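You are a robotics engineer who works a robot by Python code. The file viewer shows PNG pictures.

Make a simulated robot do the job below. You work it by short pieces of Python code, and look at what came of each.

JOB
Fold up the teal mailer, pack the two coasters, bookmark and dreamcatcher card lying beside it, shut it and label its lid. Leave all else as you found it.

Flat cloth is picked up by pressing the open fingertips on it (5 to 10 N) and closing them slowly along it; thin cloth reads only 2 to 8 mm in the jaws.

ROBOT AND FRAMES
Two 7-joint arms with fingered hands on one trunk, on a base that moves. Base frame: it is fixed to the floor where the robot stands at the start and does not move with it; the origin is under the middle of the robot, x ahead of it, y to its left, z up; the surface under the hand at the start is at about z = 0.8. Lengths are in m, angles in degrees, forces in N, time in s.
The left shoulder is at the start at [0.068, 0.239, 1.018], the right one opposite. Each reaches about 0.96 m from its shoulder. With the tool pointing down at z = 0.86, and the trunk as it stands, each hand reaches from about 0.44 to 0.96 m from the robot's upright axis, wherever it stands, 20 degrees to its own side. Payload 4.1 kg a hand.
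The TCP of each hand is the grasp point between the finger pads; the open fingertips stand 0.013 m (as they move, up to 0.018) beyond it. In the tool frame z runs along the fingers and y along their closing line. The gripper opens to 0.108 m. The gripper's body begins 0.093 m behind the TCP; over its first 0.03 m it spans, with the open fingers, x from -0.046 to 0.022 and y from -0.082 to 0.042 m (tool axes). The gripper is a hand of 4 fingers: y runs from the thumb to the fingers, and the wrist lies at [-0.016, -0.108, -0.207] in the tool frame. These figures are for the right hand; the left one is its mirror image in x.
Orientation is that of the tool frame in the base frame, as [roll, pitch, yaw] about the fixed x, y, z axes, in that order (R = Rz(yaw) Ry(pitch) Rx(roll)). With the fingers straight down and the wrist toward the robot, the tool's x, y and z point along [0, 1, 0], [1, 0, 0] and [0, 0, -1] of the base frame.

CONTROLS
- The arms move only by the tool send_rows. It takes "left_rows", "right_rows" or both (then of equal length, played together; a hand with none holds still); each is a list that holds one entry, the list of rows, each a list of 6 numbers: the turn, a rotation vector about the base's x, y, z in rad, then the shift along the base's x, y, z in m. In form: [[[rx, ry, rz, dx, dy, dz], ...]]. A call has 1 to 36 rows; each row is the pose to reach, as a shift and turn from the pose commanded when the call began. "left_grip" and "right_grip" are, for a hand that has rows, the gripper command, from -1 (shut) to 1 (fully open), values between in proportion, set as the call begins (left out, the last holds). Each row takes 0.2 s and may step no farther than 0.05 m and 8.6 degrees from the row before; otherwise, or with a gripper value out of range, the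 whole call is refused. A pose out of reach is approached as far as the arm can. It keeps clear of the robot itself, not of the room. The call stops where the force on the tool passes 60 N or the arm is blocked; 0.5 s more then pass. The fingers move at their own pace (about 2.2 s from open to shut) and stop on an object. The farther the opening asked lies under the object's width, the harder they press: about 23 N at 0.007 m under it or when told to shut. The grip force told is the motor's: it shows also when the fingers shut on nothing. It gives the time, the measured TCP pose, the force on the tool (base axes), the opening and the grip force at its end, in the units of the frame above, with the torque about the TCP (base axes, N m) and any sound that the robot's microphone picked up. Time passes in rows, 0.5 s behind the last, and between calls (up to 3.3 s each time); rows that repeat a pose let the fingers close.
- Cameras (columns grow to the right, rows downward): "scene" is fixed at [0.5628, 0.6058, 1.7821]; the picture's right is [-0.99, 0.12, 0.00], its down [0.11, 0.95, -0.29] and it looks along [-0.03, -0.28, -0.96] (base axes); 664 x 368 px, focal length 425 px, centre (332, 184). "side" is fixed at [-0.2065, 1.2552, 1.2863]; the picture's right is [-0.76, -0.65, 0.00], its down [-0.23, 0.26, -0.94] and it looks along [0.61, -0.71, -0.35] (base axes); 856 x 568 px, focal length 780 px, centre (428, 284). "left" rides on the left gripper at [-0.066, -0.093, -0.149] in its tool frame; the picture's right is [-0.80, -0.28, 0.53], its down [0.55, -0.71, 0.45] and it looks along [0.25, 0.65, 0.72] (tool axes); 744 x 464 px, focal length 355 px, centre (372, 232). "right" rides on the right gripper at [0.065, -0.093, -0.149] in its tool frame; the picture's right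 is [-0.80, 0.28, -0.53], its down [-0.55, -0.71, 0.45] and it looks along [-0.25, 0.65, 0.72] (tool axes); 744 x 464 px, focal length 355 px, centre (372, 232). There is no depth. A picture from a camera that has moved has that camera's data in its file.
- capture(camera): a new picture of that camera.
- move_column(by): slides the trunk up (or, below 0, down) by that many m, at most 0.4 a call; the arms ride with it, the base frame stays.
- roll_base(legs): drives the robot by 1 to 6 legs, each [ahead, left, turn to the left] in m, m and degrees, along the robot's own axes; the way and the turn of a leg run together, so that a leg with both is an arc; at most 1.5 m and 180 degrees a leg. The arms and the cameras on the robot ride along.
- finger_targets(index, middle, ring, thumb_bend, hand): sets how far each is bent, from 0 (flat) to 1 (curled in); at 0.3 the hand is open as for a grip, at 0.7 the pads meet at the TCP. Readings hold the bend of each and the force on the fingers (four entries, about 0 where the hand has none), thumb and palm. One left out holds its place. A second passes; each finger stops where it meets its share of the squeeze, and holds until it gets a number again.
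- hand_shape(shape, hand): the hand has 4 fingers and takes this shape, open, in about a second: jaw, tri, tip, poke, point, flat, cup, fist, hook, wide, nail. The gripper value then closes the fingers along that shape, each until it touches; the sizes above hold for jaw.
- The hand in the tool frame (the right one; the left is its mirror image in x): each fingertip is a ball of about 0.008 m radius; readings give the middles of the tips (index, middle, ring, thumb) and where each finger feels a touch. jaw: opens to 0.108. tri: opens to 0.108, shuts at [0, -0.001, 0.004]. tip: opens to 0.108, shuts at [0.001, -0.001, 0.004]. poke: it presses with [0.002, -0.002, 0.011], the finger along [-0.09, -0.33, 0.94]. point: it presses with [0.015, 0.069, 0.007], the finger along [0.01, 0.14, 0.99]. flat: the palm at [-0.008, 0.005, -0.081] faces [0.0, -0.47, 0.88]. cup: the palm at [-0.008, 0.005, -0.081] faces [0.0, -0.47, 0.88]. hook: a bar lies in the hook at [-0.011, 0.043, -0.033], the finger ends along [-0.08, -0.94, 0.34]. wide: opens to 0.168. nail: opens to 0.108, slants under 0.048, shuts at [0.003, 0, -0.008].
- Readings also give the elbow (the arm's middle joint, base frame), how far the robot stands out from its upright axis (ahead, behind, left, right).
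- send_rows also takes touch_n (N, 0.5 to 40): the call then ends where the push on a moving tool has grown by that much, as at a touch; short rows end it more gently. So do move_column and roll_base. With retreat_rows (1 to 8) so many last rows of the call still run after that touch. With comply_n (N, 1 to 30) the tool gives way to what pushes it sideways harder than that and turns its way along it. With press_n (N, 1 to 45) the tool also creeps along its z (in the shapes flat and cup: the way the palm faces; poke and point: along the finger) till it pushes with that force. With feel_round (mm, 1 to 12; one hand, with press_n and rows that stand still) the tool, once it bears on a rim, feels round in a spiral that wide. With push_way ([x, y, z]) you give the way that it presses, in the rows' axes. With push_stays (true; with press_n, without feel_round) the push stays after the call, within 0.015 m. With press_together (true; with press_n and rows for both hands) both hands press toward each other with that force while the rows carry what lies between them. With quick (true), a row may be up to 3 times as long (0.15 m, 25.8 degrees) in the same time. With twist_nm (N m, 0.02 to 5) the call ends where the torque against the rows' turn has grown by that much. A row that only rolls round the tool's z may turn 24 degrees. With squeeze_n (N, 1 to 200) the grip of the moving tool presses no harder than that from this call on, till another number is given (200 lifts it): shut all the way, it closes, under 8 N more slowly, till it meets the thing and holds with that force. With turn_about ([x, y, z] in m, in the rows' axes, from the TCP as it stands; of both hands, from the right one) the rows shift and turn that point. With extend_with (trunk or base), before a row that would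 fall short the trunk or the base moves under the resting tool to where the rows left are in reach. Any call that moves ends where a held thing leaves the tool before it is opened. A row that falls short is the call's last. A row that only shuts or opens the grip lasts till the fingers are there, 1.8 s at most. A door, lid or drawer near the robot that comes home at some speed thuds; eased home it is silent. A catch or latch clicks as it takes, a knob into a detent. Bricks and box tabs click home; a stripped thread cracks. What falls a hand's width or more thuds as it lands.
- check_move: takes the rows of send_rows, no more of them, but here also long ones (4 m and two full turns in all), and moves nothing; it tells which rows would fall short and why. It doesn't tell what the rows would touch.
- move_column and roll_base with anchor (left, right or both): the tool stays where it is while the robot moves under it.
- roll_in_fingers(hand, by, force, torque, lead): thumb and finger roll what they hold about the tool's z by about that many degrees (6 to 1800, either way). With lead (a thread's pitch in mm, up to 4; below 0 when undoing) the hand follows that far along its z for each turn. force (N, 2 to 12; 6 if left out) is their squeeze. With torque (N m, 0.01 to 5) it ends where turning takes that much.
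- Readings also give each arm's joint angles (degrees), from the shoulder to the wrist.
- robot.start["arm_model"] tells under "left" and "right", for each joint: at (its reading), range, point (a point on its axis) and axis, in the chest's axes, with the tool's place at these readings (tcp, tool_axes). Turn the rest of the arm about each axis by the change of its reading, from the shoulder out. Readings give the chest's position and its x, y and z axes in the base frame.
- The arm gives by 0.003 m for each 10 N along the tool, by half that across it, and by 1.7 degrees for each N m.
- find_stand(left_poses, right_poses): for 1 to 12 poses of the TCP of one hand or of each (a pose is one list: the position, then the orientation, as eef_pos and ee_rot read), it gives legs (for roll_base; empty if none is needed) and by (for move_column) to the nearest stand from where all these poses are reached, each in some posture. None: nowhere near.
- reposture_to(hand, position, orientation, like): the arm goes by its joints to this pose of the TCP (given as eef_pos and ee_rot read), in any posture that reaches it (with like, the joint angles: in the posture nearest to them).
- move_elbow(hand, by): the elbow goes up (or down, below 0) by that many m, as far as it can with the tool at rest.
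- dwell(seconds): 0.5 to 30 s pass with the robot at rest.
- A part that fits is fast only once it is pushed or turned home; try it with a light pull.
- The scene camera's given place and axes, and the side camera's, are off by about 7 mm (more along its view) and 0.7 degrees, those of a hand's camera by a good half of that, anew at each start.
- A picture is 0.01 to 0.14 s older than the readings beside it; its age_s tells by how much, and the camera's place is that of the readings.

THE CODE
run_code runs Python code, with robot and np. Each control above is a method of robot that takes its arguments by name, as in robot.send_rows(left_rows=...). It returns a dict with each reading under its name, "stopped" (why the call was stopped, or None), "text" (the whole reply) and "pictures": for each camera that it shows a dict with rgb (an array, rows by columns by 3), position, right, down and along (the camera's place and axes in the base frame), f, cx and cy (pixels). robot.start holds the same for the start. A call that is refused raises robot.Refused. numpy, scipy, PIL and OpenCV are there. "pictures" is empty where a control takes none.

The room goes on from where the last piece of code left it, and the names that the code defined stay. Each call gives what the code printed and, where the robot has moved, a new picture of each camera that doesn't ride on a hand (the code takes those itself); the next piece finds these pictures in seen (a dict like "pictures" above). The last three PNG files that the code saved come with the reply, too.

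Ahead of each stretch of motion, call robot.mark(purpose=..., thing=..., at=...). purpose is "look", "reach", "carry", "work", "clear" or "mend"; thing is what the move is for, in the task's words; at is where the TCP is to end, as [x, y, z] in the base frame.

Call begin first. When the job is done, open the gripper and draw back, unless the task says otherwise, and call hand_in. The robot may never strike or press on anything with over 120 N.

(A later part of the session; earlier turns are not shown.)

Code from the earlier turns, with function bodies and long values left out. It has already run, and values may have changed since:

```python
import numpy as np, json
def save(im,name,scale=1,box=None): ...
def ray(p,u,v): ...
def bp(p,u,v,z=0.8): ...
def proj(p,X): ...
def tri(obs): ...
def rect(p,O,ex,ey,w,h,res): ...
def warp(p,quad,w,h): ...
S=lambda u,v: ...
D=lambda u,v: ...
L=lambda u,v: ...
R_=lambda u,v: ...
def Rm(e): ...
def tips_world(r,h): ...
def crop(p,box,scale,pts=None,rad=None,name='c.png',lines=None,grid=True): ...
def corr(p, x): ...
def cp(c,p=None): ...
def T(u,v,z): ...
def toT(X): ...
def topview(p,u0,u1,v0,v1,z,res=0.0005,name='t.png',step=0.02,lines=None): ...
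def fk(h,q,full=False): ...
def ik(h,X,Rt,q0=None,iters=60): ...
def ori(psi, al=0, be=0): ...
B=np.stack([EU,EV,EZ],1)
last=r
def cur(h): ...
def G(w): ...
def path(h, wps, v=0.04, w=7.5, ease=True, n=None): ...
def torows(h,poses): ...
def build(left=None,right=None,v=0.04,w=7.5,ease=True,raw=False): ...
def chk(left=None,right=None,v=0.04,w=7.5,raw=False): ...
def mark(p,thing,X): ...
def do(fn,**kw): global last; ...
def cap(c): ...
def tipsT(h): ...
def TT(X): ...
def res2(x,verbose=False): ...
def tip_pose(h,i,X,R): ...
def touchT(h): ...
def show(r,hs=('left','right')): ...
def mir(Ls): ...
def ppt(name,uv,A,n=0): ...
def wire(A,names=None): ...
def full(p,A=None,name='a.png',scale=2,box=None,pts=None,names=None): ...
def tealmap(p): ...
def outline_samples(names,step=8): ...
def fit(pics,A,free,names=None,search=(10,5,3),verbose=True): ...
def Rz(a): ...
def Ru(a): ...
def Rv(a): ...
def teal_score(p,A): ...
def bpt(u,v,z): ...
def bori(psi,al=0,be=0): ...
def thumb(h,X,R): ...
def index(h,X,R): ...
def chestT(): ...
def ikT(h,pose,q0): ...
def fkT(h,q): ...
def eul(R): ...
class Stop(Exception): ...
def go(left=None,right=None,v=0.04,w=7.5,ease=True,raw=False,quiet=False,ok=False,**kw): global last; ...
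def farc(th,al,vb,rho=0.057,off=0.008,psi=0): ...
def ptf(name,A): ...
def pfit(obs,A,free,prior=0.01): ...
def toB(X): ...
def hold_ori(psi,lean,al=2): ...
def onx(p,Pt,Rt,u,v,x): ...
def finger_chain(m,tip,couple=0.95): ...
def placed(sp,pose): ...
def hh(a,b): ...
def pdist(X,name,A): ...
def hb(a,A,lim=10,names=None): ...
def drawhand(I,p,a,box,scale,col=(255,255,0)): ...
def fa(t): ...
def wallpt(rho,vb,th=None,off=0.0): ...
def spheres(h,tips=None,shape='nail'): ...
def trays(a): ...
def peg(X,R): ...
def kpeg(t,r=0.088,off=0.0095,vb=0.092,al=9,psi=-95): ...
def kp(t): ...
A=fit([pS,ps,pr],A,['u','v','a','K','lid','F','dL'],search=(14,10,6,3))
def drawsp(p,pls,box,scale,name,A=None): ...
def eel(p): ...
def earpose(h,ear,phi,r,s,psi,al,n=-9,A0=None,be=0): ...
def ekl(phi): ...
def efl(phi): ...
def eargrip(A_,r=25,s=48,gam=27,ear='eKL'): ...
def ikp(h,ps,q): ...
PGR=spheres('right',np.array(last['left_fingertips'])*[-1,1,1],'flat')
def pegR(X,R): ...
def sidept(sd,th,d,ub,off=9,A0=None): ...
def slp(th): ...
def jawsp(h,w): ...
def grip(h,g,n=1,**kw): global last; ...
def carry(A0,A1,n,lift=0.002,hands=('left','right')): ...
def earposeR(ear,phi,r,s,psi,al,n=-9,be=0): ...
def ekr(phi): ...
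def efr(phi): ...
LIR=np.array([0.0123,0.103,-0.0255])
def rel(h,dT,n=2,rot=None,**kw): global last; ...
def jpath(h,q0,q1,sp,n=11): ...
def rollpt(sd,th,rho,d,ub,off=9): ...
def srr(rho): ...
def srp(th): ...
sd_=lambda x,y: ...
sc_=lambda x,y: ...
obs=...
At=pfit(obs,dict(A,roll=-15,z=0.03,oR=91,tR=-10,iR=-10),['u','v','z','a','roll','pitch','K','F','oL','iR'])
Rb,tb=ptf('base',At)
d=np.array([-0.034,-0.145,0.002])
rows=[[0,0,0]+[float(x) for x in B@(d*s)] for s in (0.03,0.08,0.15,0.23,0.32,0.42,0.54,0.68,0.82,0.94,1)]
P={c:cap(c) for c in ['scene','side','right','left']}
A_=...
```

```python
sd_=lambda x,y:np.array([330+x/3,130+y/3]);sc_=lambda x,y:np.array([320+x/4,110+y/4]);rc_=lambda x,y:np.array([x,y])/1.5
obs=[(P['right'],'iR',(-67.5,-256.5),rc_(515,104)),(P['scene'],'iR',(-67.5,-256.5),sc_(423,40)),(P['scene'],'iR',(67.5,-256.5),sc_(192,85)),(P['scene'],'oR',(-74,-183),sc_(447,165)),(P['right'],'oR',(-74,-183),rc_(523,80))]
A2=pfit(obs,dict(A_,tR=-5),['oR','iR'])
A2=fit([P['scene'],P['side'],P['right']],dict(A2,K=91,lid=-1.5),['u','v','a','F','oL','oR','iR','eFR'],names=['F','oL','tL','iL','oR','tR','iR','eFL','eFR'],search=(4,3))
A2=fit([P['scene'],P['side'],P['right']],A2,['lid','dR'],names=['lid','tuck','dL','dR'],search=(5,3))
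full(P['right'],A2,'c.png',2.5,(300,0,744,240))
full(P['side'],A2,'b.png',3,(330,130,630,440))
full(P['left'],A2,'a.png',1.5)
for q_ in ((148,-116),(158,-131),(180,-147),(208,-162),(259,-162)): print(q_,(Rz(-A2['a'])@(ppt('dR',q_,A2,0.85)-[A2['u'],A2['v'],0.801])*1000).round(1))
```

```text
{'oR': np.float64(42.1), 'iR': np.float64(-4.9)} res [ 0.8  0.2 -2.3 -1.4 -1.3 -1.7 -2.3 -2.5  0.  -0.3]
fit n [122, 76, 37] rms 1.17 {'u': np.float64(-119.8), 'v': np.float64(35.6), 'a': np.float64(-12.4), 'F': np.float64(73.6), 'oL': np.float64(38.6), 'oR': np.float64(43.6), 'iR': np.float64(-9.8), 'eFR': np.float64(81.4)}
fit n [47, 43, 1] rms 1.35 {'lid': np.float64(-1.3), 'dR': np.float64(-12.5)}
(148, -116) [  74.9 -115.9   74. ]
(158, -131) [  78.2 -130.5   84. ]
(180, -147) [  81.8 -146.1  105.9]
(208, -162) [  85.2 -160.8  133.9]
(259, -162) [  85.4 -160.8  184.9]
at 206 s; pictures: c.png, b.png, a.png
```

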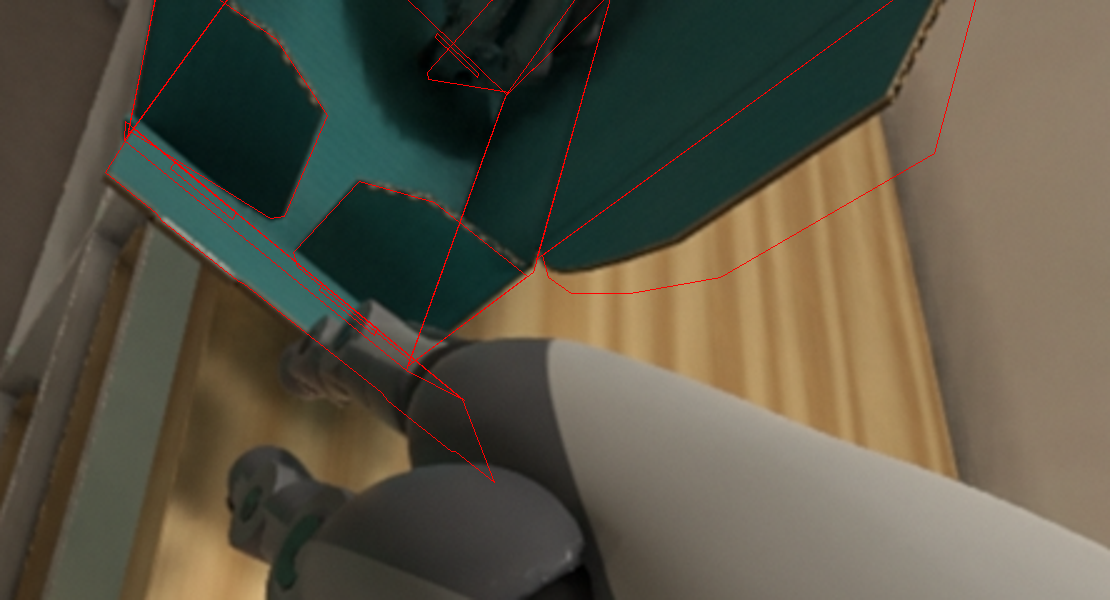

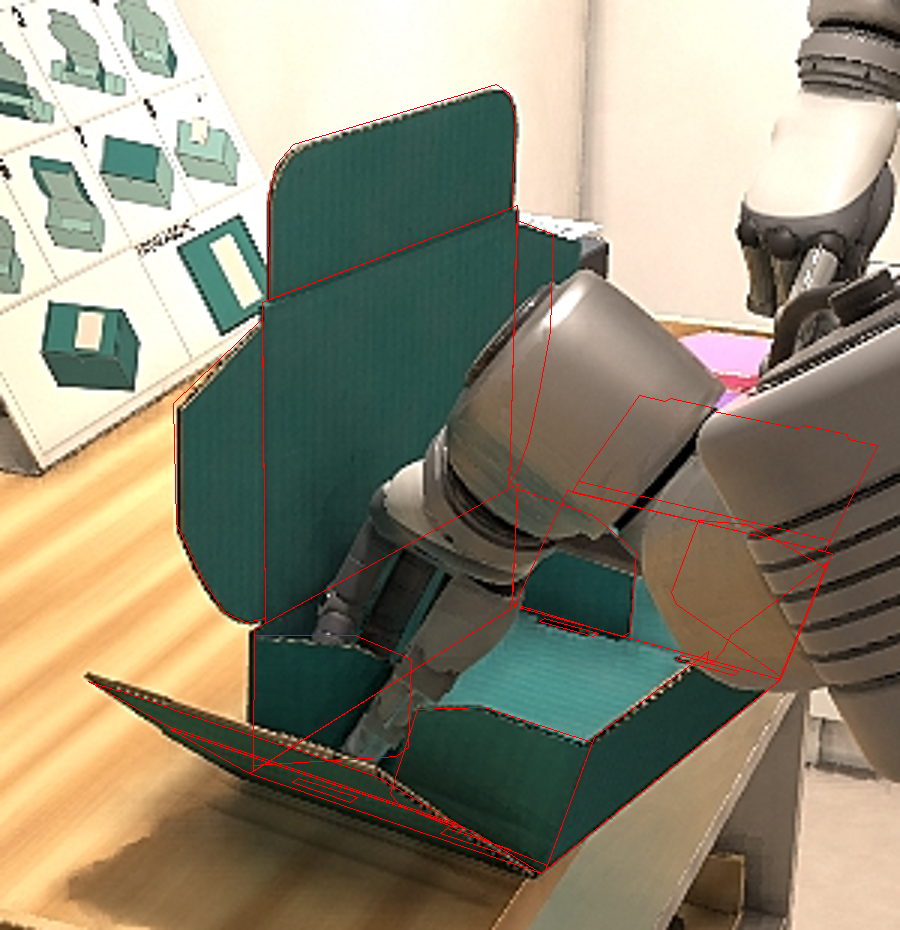

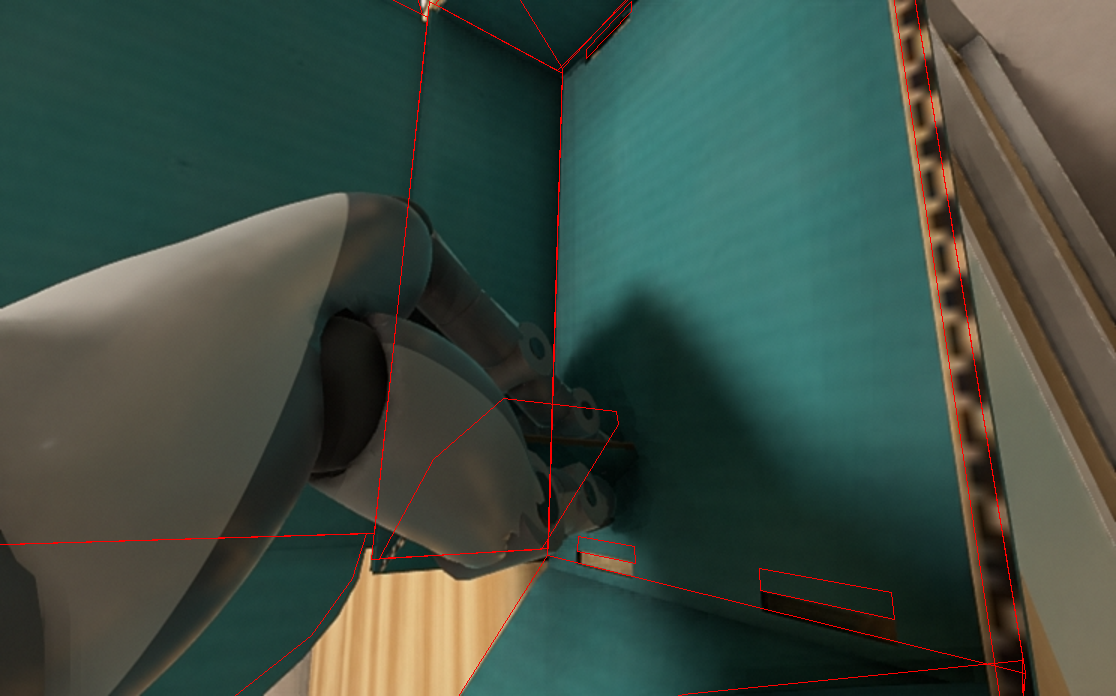

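```python
A.update(A2);A.update(dR=3,eKL=130)
W1=[pegR(bpt(0.018,-0.222,0.928),bori(84,-8)),pegR(bpt(0.048,-0.162,0.938),bori(76,-6)),pegR(bpt(0.064,-0.148,0.936),bori(72,-6)),pegR(bpt(0.108,-0.140,0.932),bori(72,-6))]
W2=[pegR(bpt(0.045,-0.170,0.936),bori(76,-2)),pegR(bpt(-0.012,-0.243,0.912),bori(82,6)),pegR(bpt(-0.020,-0.250,0.872),bori(82,12)),pegR(bpt(-0.020,-0.235,0.866),bori(82,12))]
q=last['right_joint angles']
for w_ in W1+W2: r=ikp('right',w_,q);q=r[0];print((w_[0]*1000).round(),hb(placed(PGR,w_),A,lim=15),trays(placed(PGR,w_)),r)
mark('mend','teal mailer: right dust flap',W1[-1][0])
go(right=W1,v=0.025)
mark('reach','teal mailer: right side wall',W2[-1][0])
go(right=W2,v=0.03)
P={c:cap(c) for c in ['scene','side','right']}
A2=fit([P['scene'],P['side']],dict(A,lid=-5,dR=0),['lid'],names=['lid','tuck','dL'],search=(12,5,3))
full(P['right'],A2,'c.png',2.5,(300,0,744,240))
full(P['side'],A2,'b.png',3,(330,130,630,440))
full(P['scene'],A2,'a.png',4,(320,110,520,350))
```

```text
[-171. -289.  917.] {} {} (array([ 45.,  72., -55., 118.,  87., -56., -22.]), 0.0, 26)
[-143. -233.  923.] {'dR': (14, 'i3')} {} (array([ 48.,  66., -57., 117.,  78., -55.,  -6.]), 0.0, 27)
[-132. -220.  921.] {'dR': (-1, 'i3')} {} (array([ 49.,  64., -59., 116.,  74., -55.,   1.]), 0.0, 28)
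[ -87. -221.  917.] {} {} (array([ 53.,  60., -59., 107.,  78., -56.,  -5.]), 0.0, 37)
[-147. -239.  914.] {} {} (array([ 44.,  67., -55., 118.,  78., -51.,  -9.]), 0.0, 26)
[-207. -297.  876.] {} {} (array([ 25.,  74., -43., 119.,  93., -43., -34.]), 0.0, 25)
[-215. -298.  826.] {} {} (array([ 13.,  65., -31., 114.,  94., -46., -47.]), 0.0, 30)
[-211. -283.  820.] {'iR': (14, 'i3')} {} (array([ 12.,  61., -29., 114.,  90., -49., -44.]), 0.0, 30)
t 208.7 stopped: None
  left T [-65.4 101.  819.7] rot [-180.0, -26.6, 38.9] F [ 4.4  2.1 21.6] w 0.0 ff [28.0, 1.0, 1.9, 0.0, 23.4, 0.1] q [50.6, 46.4, -80.3, 103.8, 21.0, -39.1, 18.1]
     touch T [[-73.4, 101.6, 809.6], [-59.9, 109.4, 823.5], [-46.7, 117.0, 833.0], [-66.6, 110.3, 815.8]]
  right T [ -88.5 -221.   915.9] rot [-174.2, 0.0, 167.1] F [-2.9 -1.4  0.5] w 0.0343 ff [3.1, 0.0, 0.1, 0.1, 0.0, 0.1] q [52.4, 60.3, -58.8, 107.6, 78.3, -55.5, -6.0]
     touch T [[-41.9, -117.4, 928.2], None, None, None]
  >> left_still pressing with: 22
t 211.8 stopped: None
  left T [-65.6 100.8 819.6] rot [179.9, -26.5, 39.1] F [ 3.3  2.7 22.9] w 0.0 ff [32.7, 0.7, 1.8, 0.1, 23.7, 0.1] q [50.5, 46.3, -80.3, 103.6, 21.0, -38.9, 18.1]
     touch T [[-72.8, 100.0, 808.8], [-61.1, 109.6, 823.2], [-46.6, 117.5, 832.3], [-67.5, 109.4, 818.0]]
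  right T [-211.7 -284.1  818.9] rot [168.1, -0.4, 176.0] F [-0.3  0.2 -0.5] w 0.0358 ff [0.1, 0.0, 0.0, 0.0, 0.0, 0.0] q [26.5, 73.1, -52.6, 114.6, 100.3, -30.7, -45.9]
  >> left_still pressing with: 22
fit n [41, 37] rms 2.14 {'lid': np.float64(0.6)}
at 212 s; pictures: scene, side, c.png, b.png, a.png
```

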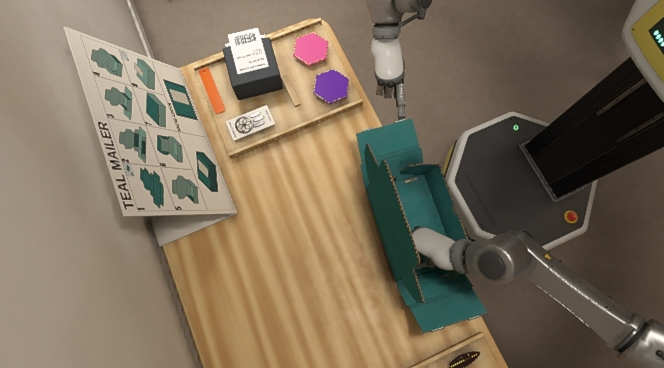

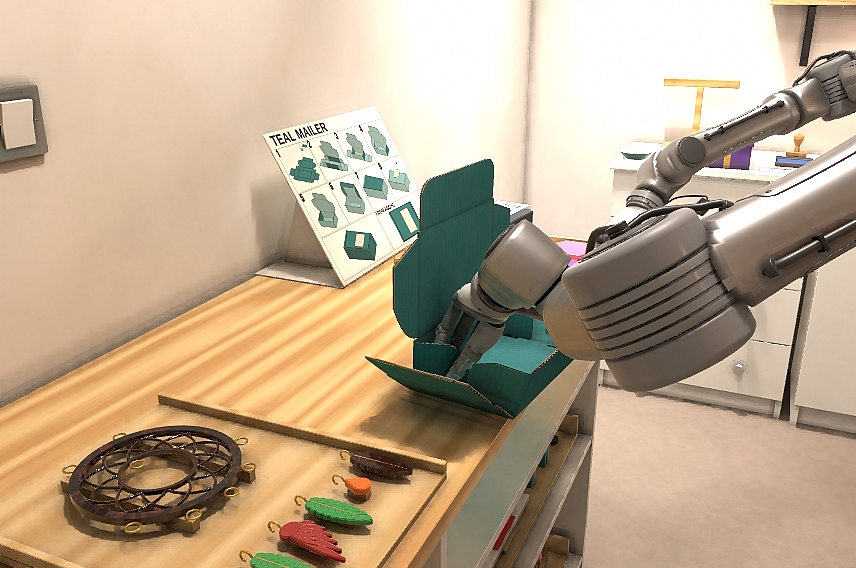

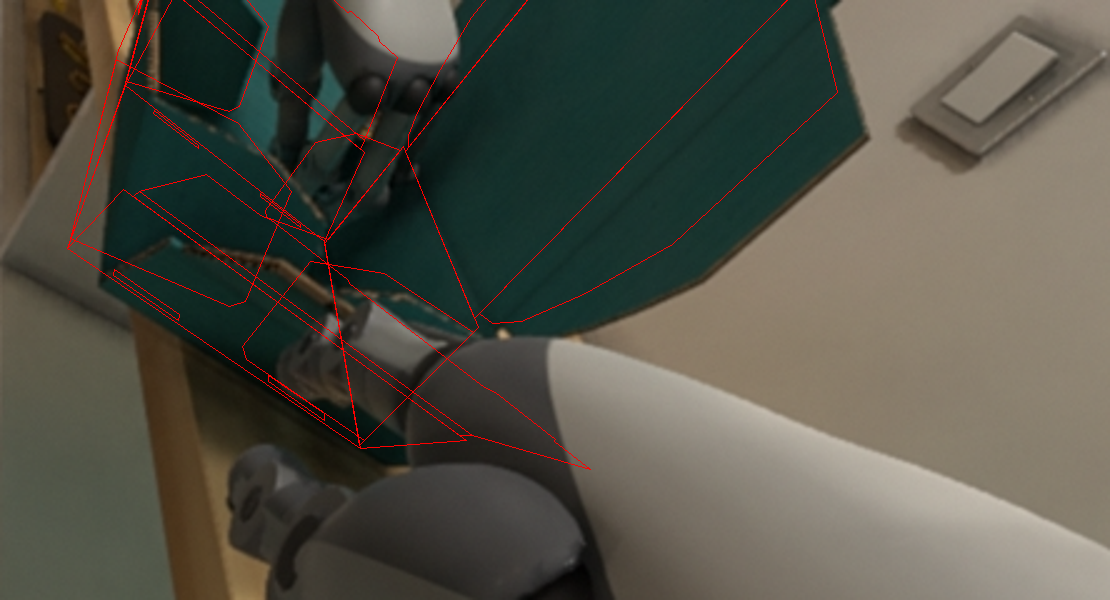

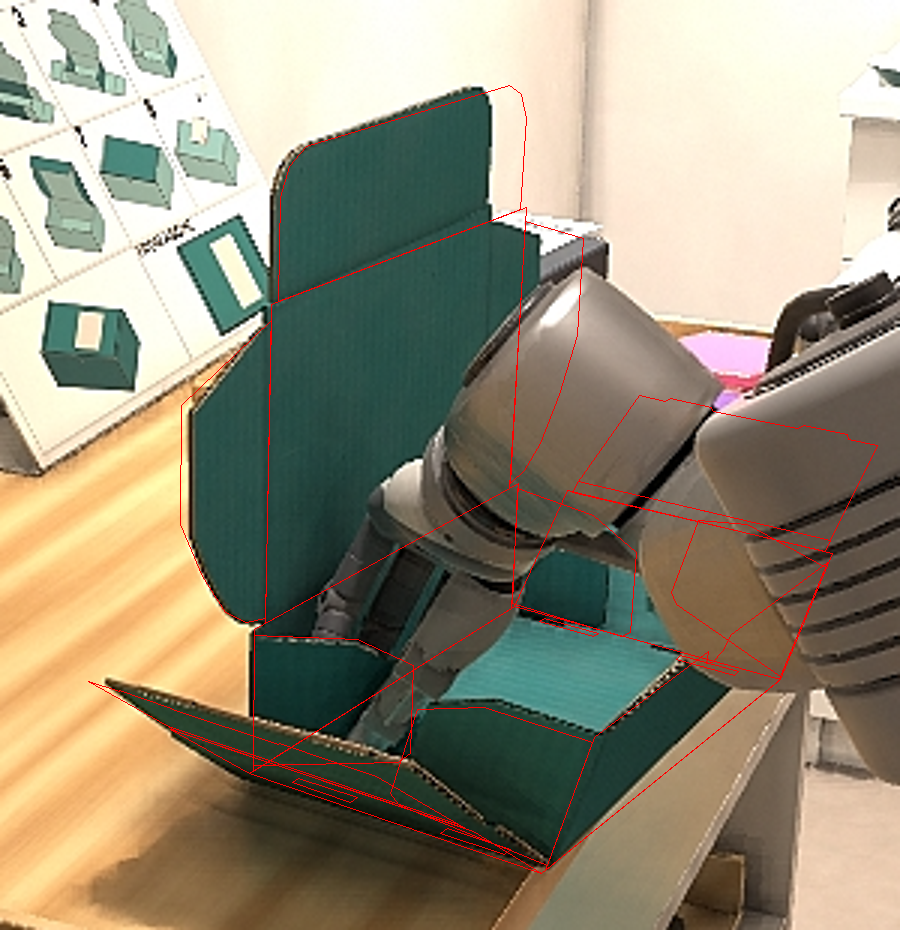

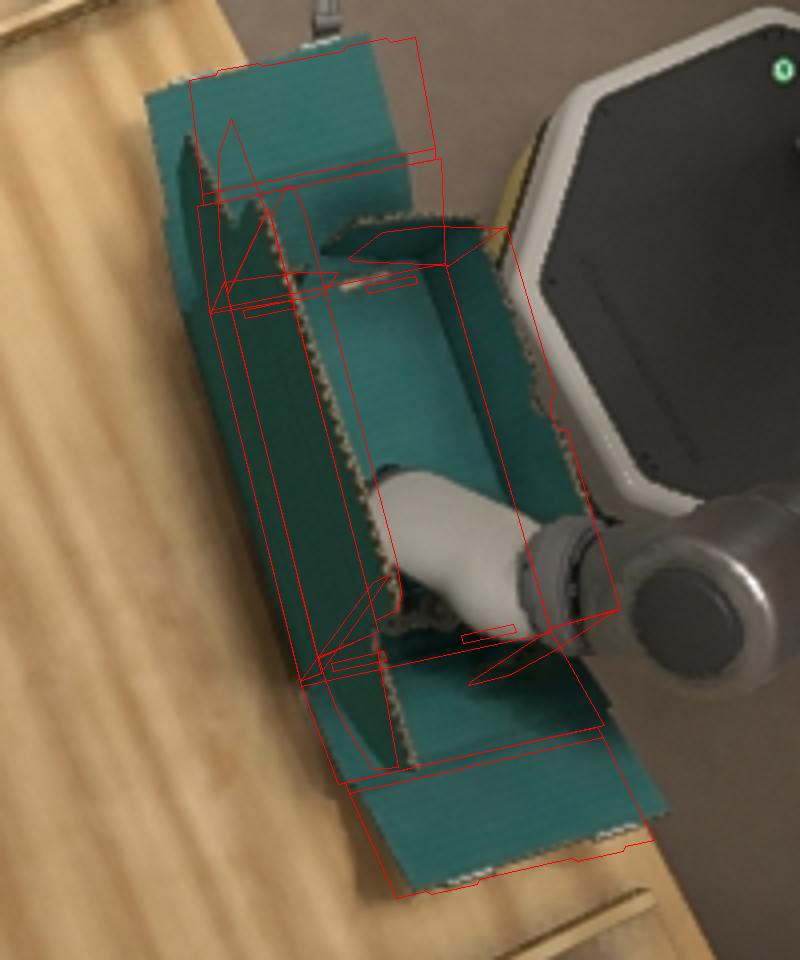

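```python
sd_=lambda x,y:np.array([330+x/3,130+y/3]);sc_=lambda x,y:np.array([320+x/4,110+y/4]);rc_=lambda x,y:np.array([300+x/2.5,y/2.5])
obs=[(P['scene'],'iR',(-67.5,-256.5),sc_(370,33)),(P['scene'],'iR',(67.5,-256.5),sc_(145,96)),(P['scene'],'iL',(-67.5,256.5),sc_(671,812)),(P['scene'],'iL',(67.5,256.5),sc_(415,891)),(P['side'],'iL',(67.5,256.5),sd_(107,679)),(P['side'],'F',(-142.5,110.5),sd_(602,735)),(P['right'],'base',(-74,-113),rc_(100,285))]
A2=pfit(obs,A,['u','v','a'])
A2=fit([P['scene'],P['side'],P['right']],A2,['u','v','a','F','oL','oR','iR','eFR'],names=['F','oL','tL','iL','oR','tR','iR','eFL','eFR'],search=(4,3))
A2=fit([P['scene'],P['side']],dict(A2,lid=-3),['lid'],names=['lid','tuck'],search=(8,4,3))
A2=pfit([(P['right'],'dR',(259,-162),rc_(866,135)),(P['right'],'dR',(208,-162),rc_(700,282)),(P['side'],'dR',(259,-162),sd_(540,235)),(P['scene'],'dR',(259,-162),sc_(190,136))],A2,['dR'])
full(P['right'],A2,'c.png',2.5,(300,0,744,240))
full(P['side'],A2,'b.png',3,(330,130,630,440))
full(P['scene'],A2,'a.png',4,(320,110,520,350))
for q_ in ((148,-116),(158,-131),(180,-147),(208,-162),(259,-162)): print(q_,(Rz(-A2['a'])@(ppt('dR',q_,A2,0.85)-[A2['u'],A2['v'],0.801])*1000).round(1))
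```

```text
{'u': np.float64(-113.2), 'v': np.float64(30.0), 'a': np.float64(-8.0)} res [ 0.1 -0.2  0.7 -1.2 -1.2  1.  -0.1  0.9 -0.1  3.   2.4 -2.5  0.6 -0. ]
fit n [122, 80, 76] rms 1.29 {'u': np.float64(-113.3), 'v': np.float64(28.0), 'a': np.float64(-8.0), 'F': np.float64(70.9), 'oL': np.float64(38.2), 'oR': np.float64(45.1), 'iR': np.float64(-2.7), 'eFR': np.float64(95.4)}
fit n [25, 27] rms 1.52 {'lid': np.float64(-1.0)}
{'dR': np.float64(4.7)} res [ 3.1  0.2  2.5 -2.   4.  -0.7  1.6 -2.8]
(148, -116) [  70.8 -115.9   74. ]
(158, -131) [  69.6 -130.8   84. ]
(180, -147) [  68.3 -146.8  106. ]
(208, -162) [  67.1 -161.7  134. ]
(259, -162) [  67.  -161.7  185. ]
at 212 s; pictures: c.png, b.png, a.png
```

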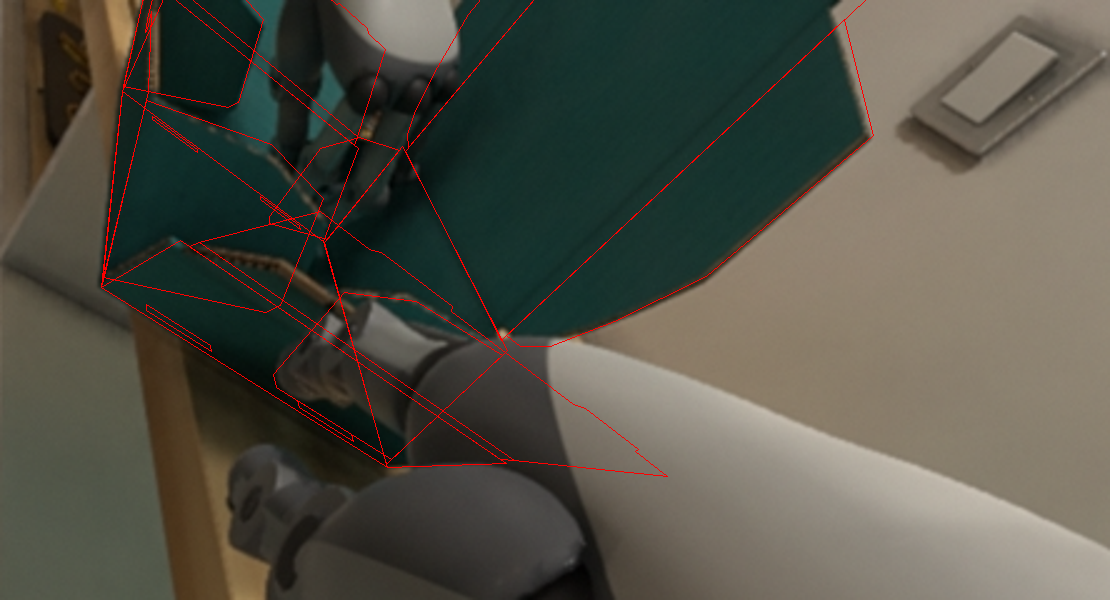

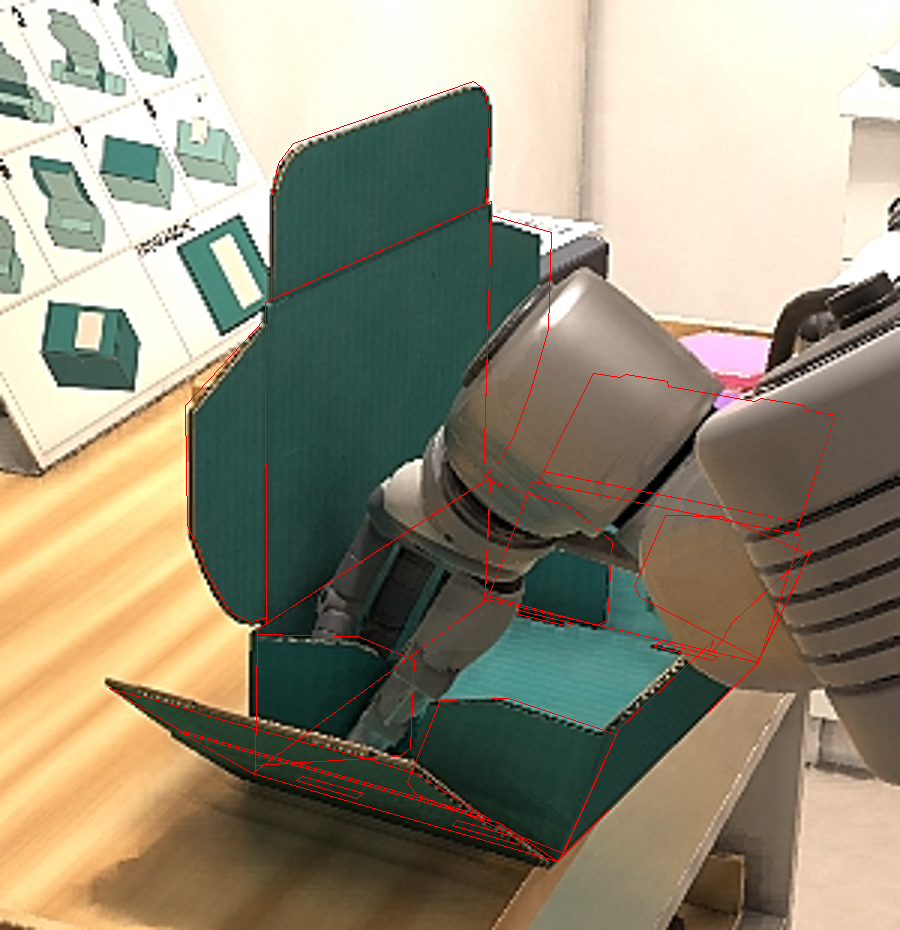

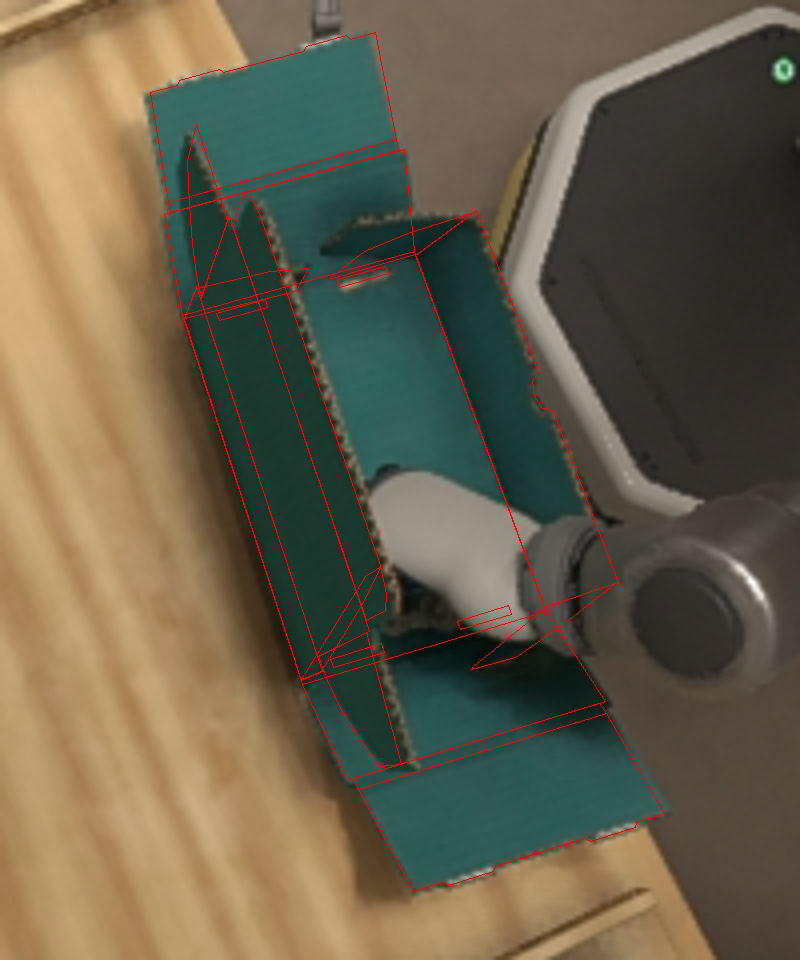

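```python
A.update(u=-0.1132,v=0.029,a=-8.0,F=72,oL=38,lid=-1,dR=1,eFR=81)
A=pfit([(P['right'],'iR',(-67.5,-256.5),rc_(285,260)),(P['right'],'oR',(-74,-183),rc_(172,240)),(P['scene'],'iR',(-67.5,-256.5),sc_(370,33)),(P['scene'],'iR',(67.5,-256.5),sc_(145,96))],dict(A,tR=-6),['oR','iR'])
print(toB(tipsT('right')[0]))
mark('mend','teal mailer: back wall',cur('left')[0]+[0,0,0.0045])
rel('left',[0.0,0.0,0.0145],3,rot=[0,0,6])
P={c:cap(c) for c in ['scene','side','right']}
A2=fit([P['scene'],P['side']],A,['u','v','a'],names=['F','oL','tL','iL','oR','tR','iR','eFL'],search=(6,4,3))
A2=fit([P['scene'],P['side']],dict(A2,K=87),['K'],names=['lid','tuck'],search=(10,4,3))
full(P['right'],A2,'c.png',2.5,(300,0,744,240))
full(P['side'],A2,'b.png',3,(330,130,630,440))
full(P['scene'],A2,'a.png',4,(320,110,520,350))
```

```text
{'oR': np.float64(44.5), 'iR': np.float64(-11.8)} res [ 2.4  0.6  2.9  0.1 -0.3 -0.4  0.4 -1.4]
[-0.04489636 -0.22728306  0.86724596]
t 213.6 stopped: None
  left T [-69.8 104.1 824.6] rot [-179.5, -25.9, 44.5] F [ 0.1 -0.3  0.2] w 0.0 ff [13.5, 2.6, 4.3, 0.1, 20.1, 0.1] q [49.3, 45.6, -78.3, 105.7, 19.0, -45.7, 22.8]
     touch T [[-76.4, 105.1, 817.8], [-63.2, 112.1, 828.6], [-50.0, 120.0, 836.4], [-71.4, 111.0, 822.4]]
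  right T [-211.1 -283.8  819. ] rot [168.1, -0.4, 176.0] F [ 0.5  0.6 -0.5] w 0.0358 ff [0.1, 0.1, 0.0, 0.0, 0.0, 0.0] q [26.5, 73.3, -52.7, 115.0, 100.0, -30.5, -45.6]
fit n [122, 79] rms 1.40 {'u': np.float64(-116.0), 'v': np.float64(28.1), 'a': np.float64(-5.9)}
fit n [55, 11] rms 2.71 {'K': np.float64(87.3)}
at 214 s; pictures: scene, side, c.png, b.png, a.png
```

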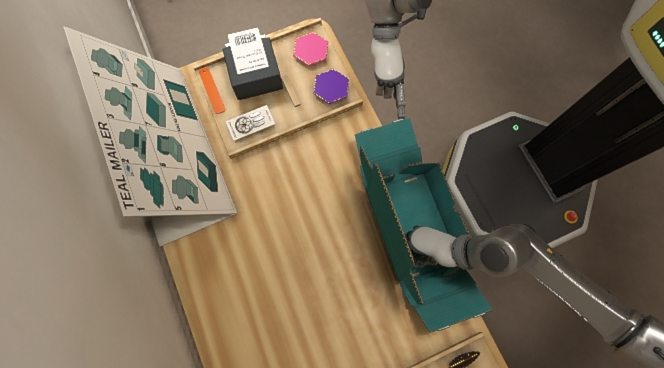

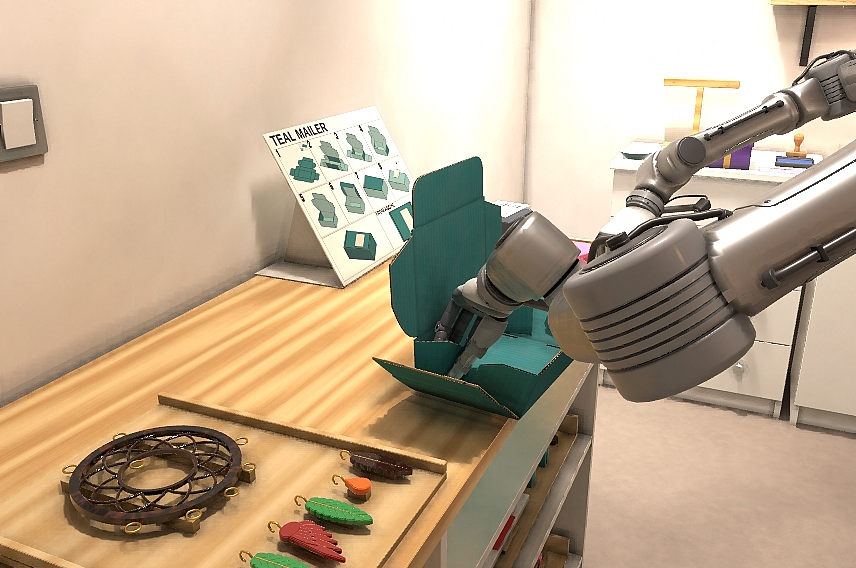

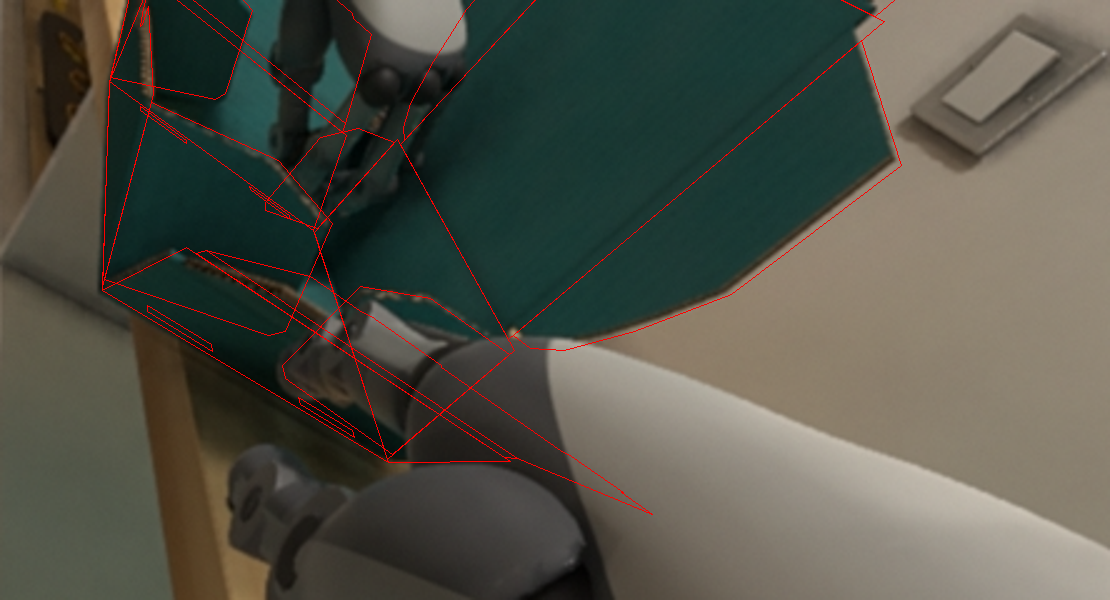

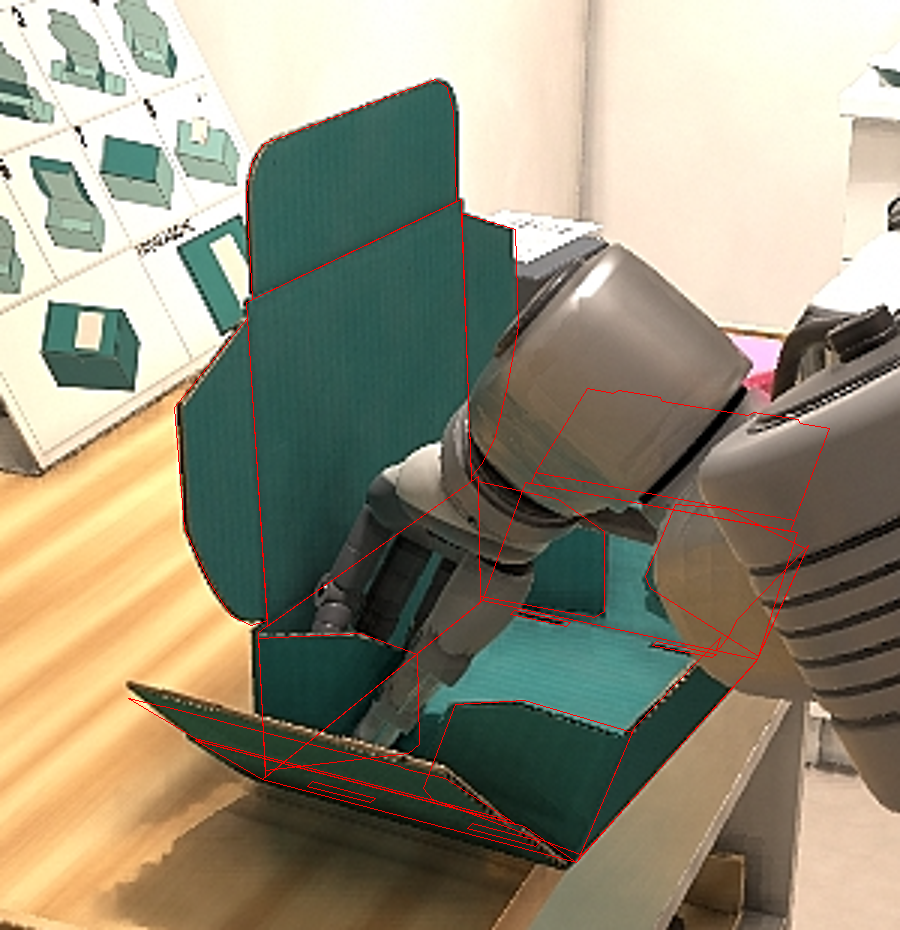

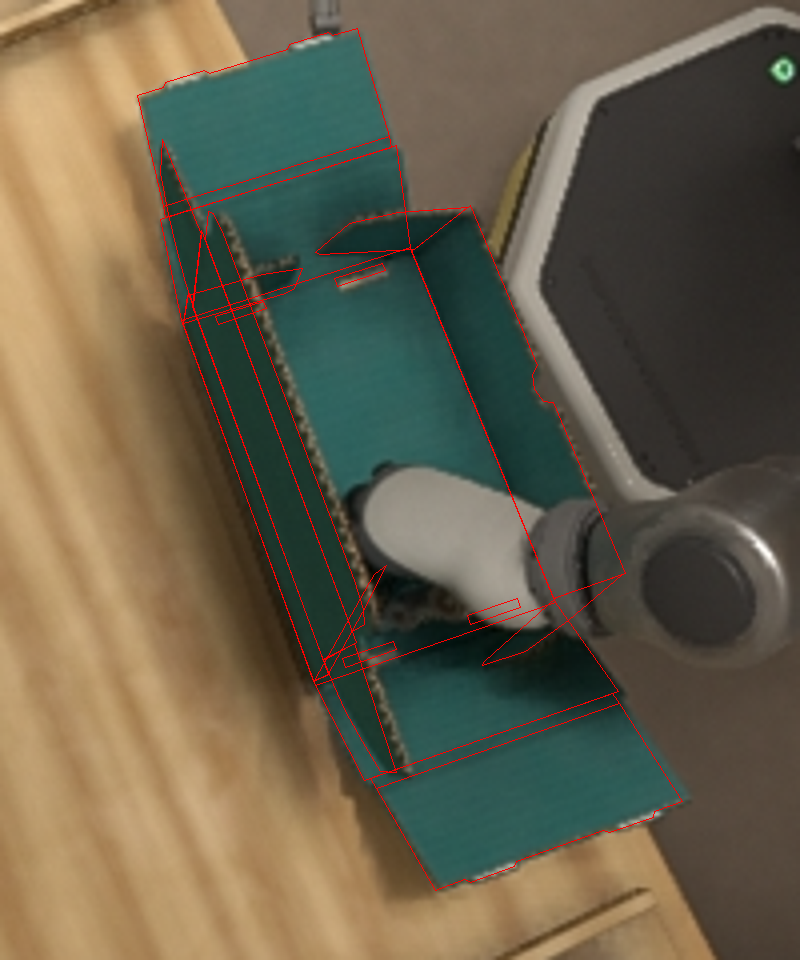

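```python
A.update(A2);A['eKR']=85
def srp(th):
    X,A_=rollpt('R',th,np.interp(th,[44,60,90],[-16,-2,18]),np.interp(th,[44,70],[50,45]),np.interp(th,[44,60],[12,24]));return pegR(X,bori(78,np.interp(th,[44,60,90],[9,8,0]))),A_
pre=[pegR(bpt(-0.005,-0.223,0.8655),bori(79,9))]
q=last['right_joint angles']
for ps,A_ in [(pre[0],A)]+[srp(t) for t in (44,52,62,72,80,86)]:
    pl=placed(PGR,ps);r=ikp('right',ps,q);q=r[0];print((toB(ps[0]+ps[1]@LIR)*1000).round(),hb(pl,A_,lim=15),trays(pl),r)
mark('work','teal mailer: right side wall',srp(84)[0][0])
go(right=pre+[srp(t)[0] for t in (45,52,62,72,82)],v=0.014)
P={c:cap(c) for c in ['scene','side','right']}
A_=srp(82)[1]
full(P['right'],A_,'c.png',1.5)
full(P['side'],A_,'b.png',3,(330,130,630,440))
full(P['scene'],A_,'a.png',4,(320,110,520,350))
```

```text
[  -5. -223.  866.] {'iR': (4, 'i2')} {} (array([ 25.,  61., -37., 105.,  96., -51., -49.]), 0.0, 39)
[  12. -217.  869.] {'iR': (-2, 'i2')} {} (array([ 24.,  57., -32., 103.,  92., -56., -47.]), 0.0, 41)
[  18. -202.  888.] {'iR': (3, 'i3')} {} (array([ 26.,  56., -32., 104.,  90., -58., -43.]), 0.0, 40)
[  24. -179.  905.] {'iR': (2, 'i3')} {} (array([ 30.,  56., -35., 106.,  88., -58., -38.]), 0.0, 38)
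[  24. -155.  916.] {'iR': (2, 'i3')} {} (array([ 35.,  57., -40., 109.,  85., -57., -30.]), 0.0, 35)
[  24. -134.  922.] {'iR': (1, 'i3')} {} (array([ 39.,  57., -46., 110.,  83., -56., -25.]), 0.0, 34)
[  24. -117.  924.] {'iR': (1, 'i3')} {} (array([ 43.,  57., -50., 111.,  82., -56., -21.]), 0.0, 33)
t 217.8 stopped: None
  left T [-69.9 104.6 824.3] rot [-179.5, -25.9, 44.5] F [-1.2  0.1  0.2] w 0.0 ff [13.5, 2.6, 4.1, 0.0, 20.8, 0.0] q [49.1, 45.5, -78.2, 105.6, 18.8, -45.7, 22.9]
     touch T [[-78.2, 104.8, 817.0], [-64.2, 113.4, 827.4], [-50.3, 121.0, 836.2], [-72.2, 111.3, 822.0]]
  right T [-122.9 -203.2  895.2] rot [177.6, 0.0, 178.6] F [ 0.5 -1.3 -0.6] w 0.0352 ff [0.7, 0.0, 0.0, 0.0, 0.0, 0.1] q [47.5, 62.7, -58.5, 111.3, 86.1, -46.7, -22.0]
     touch T [[-105.0, -93.0, 924.1], None, None, None]
at 218 s; pictures: scene, side, c.png, b.png, a.png
```

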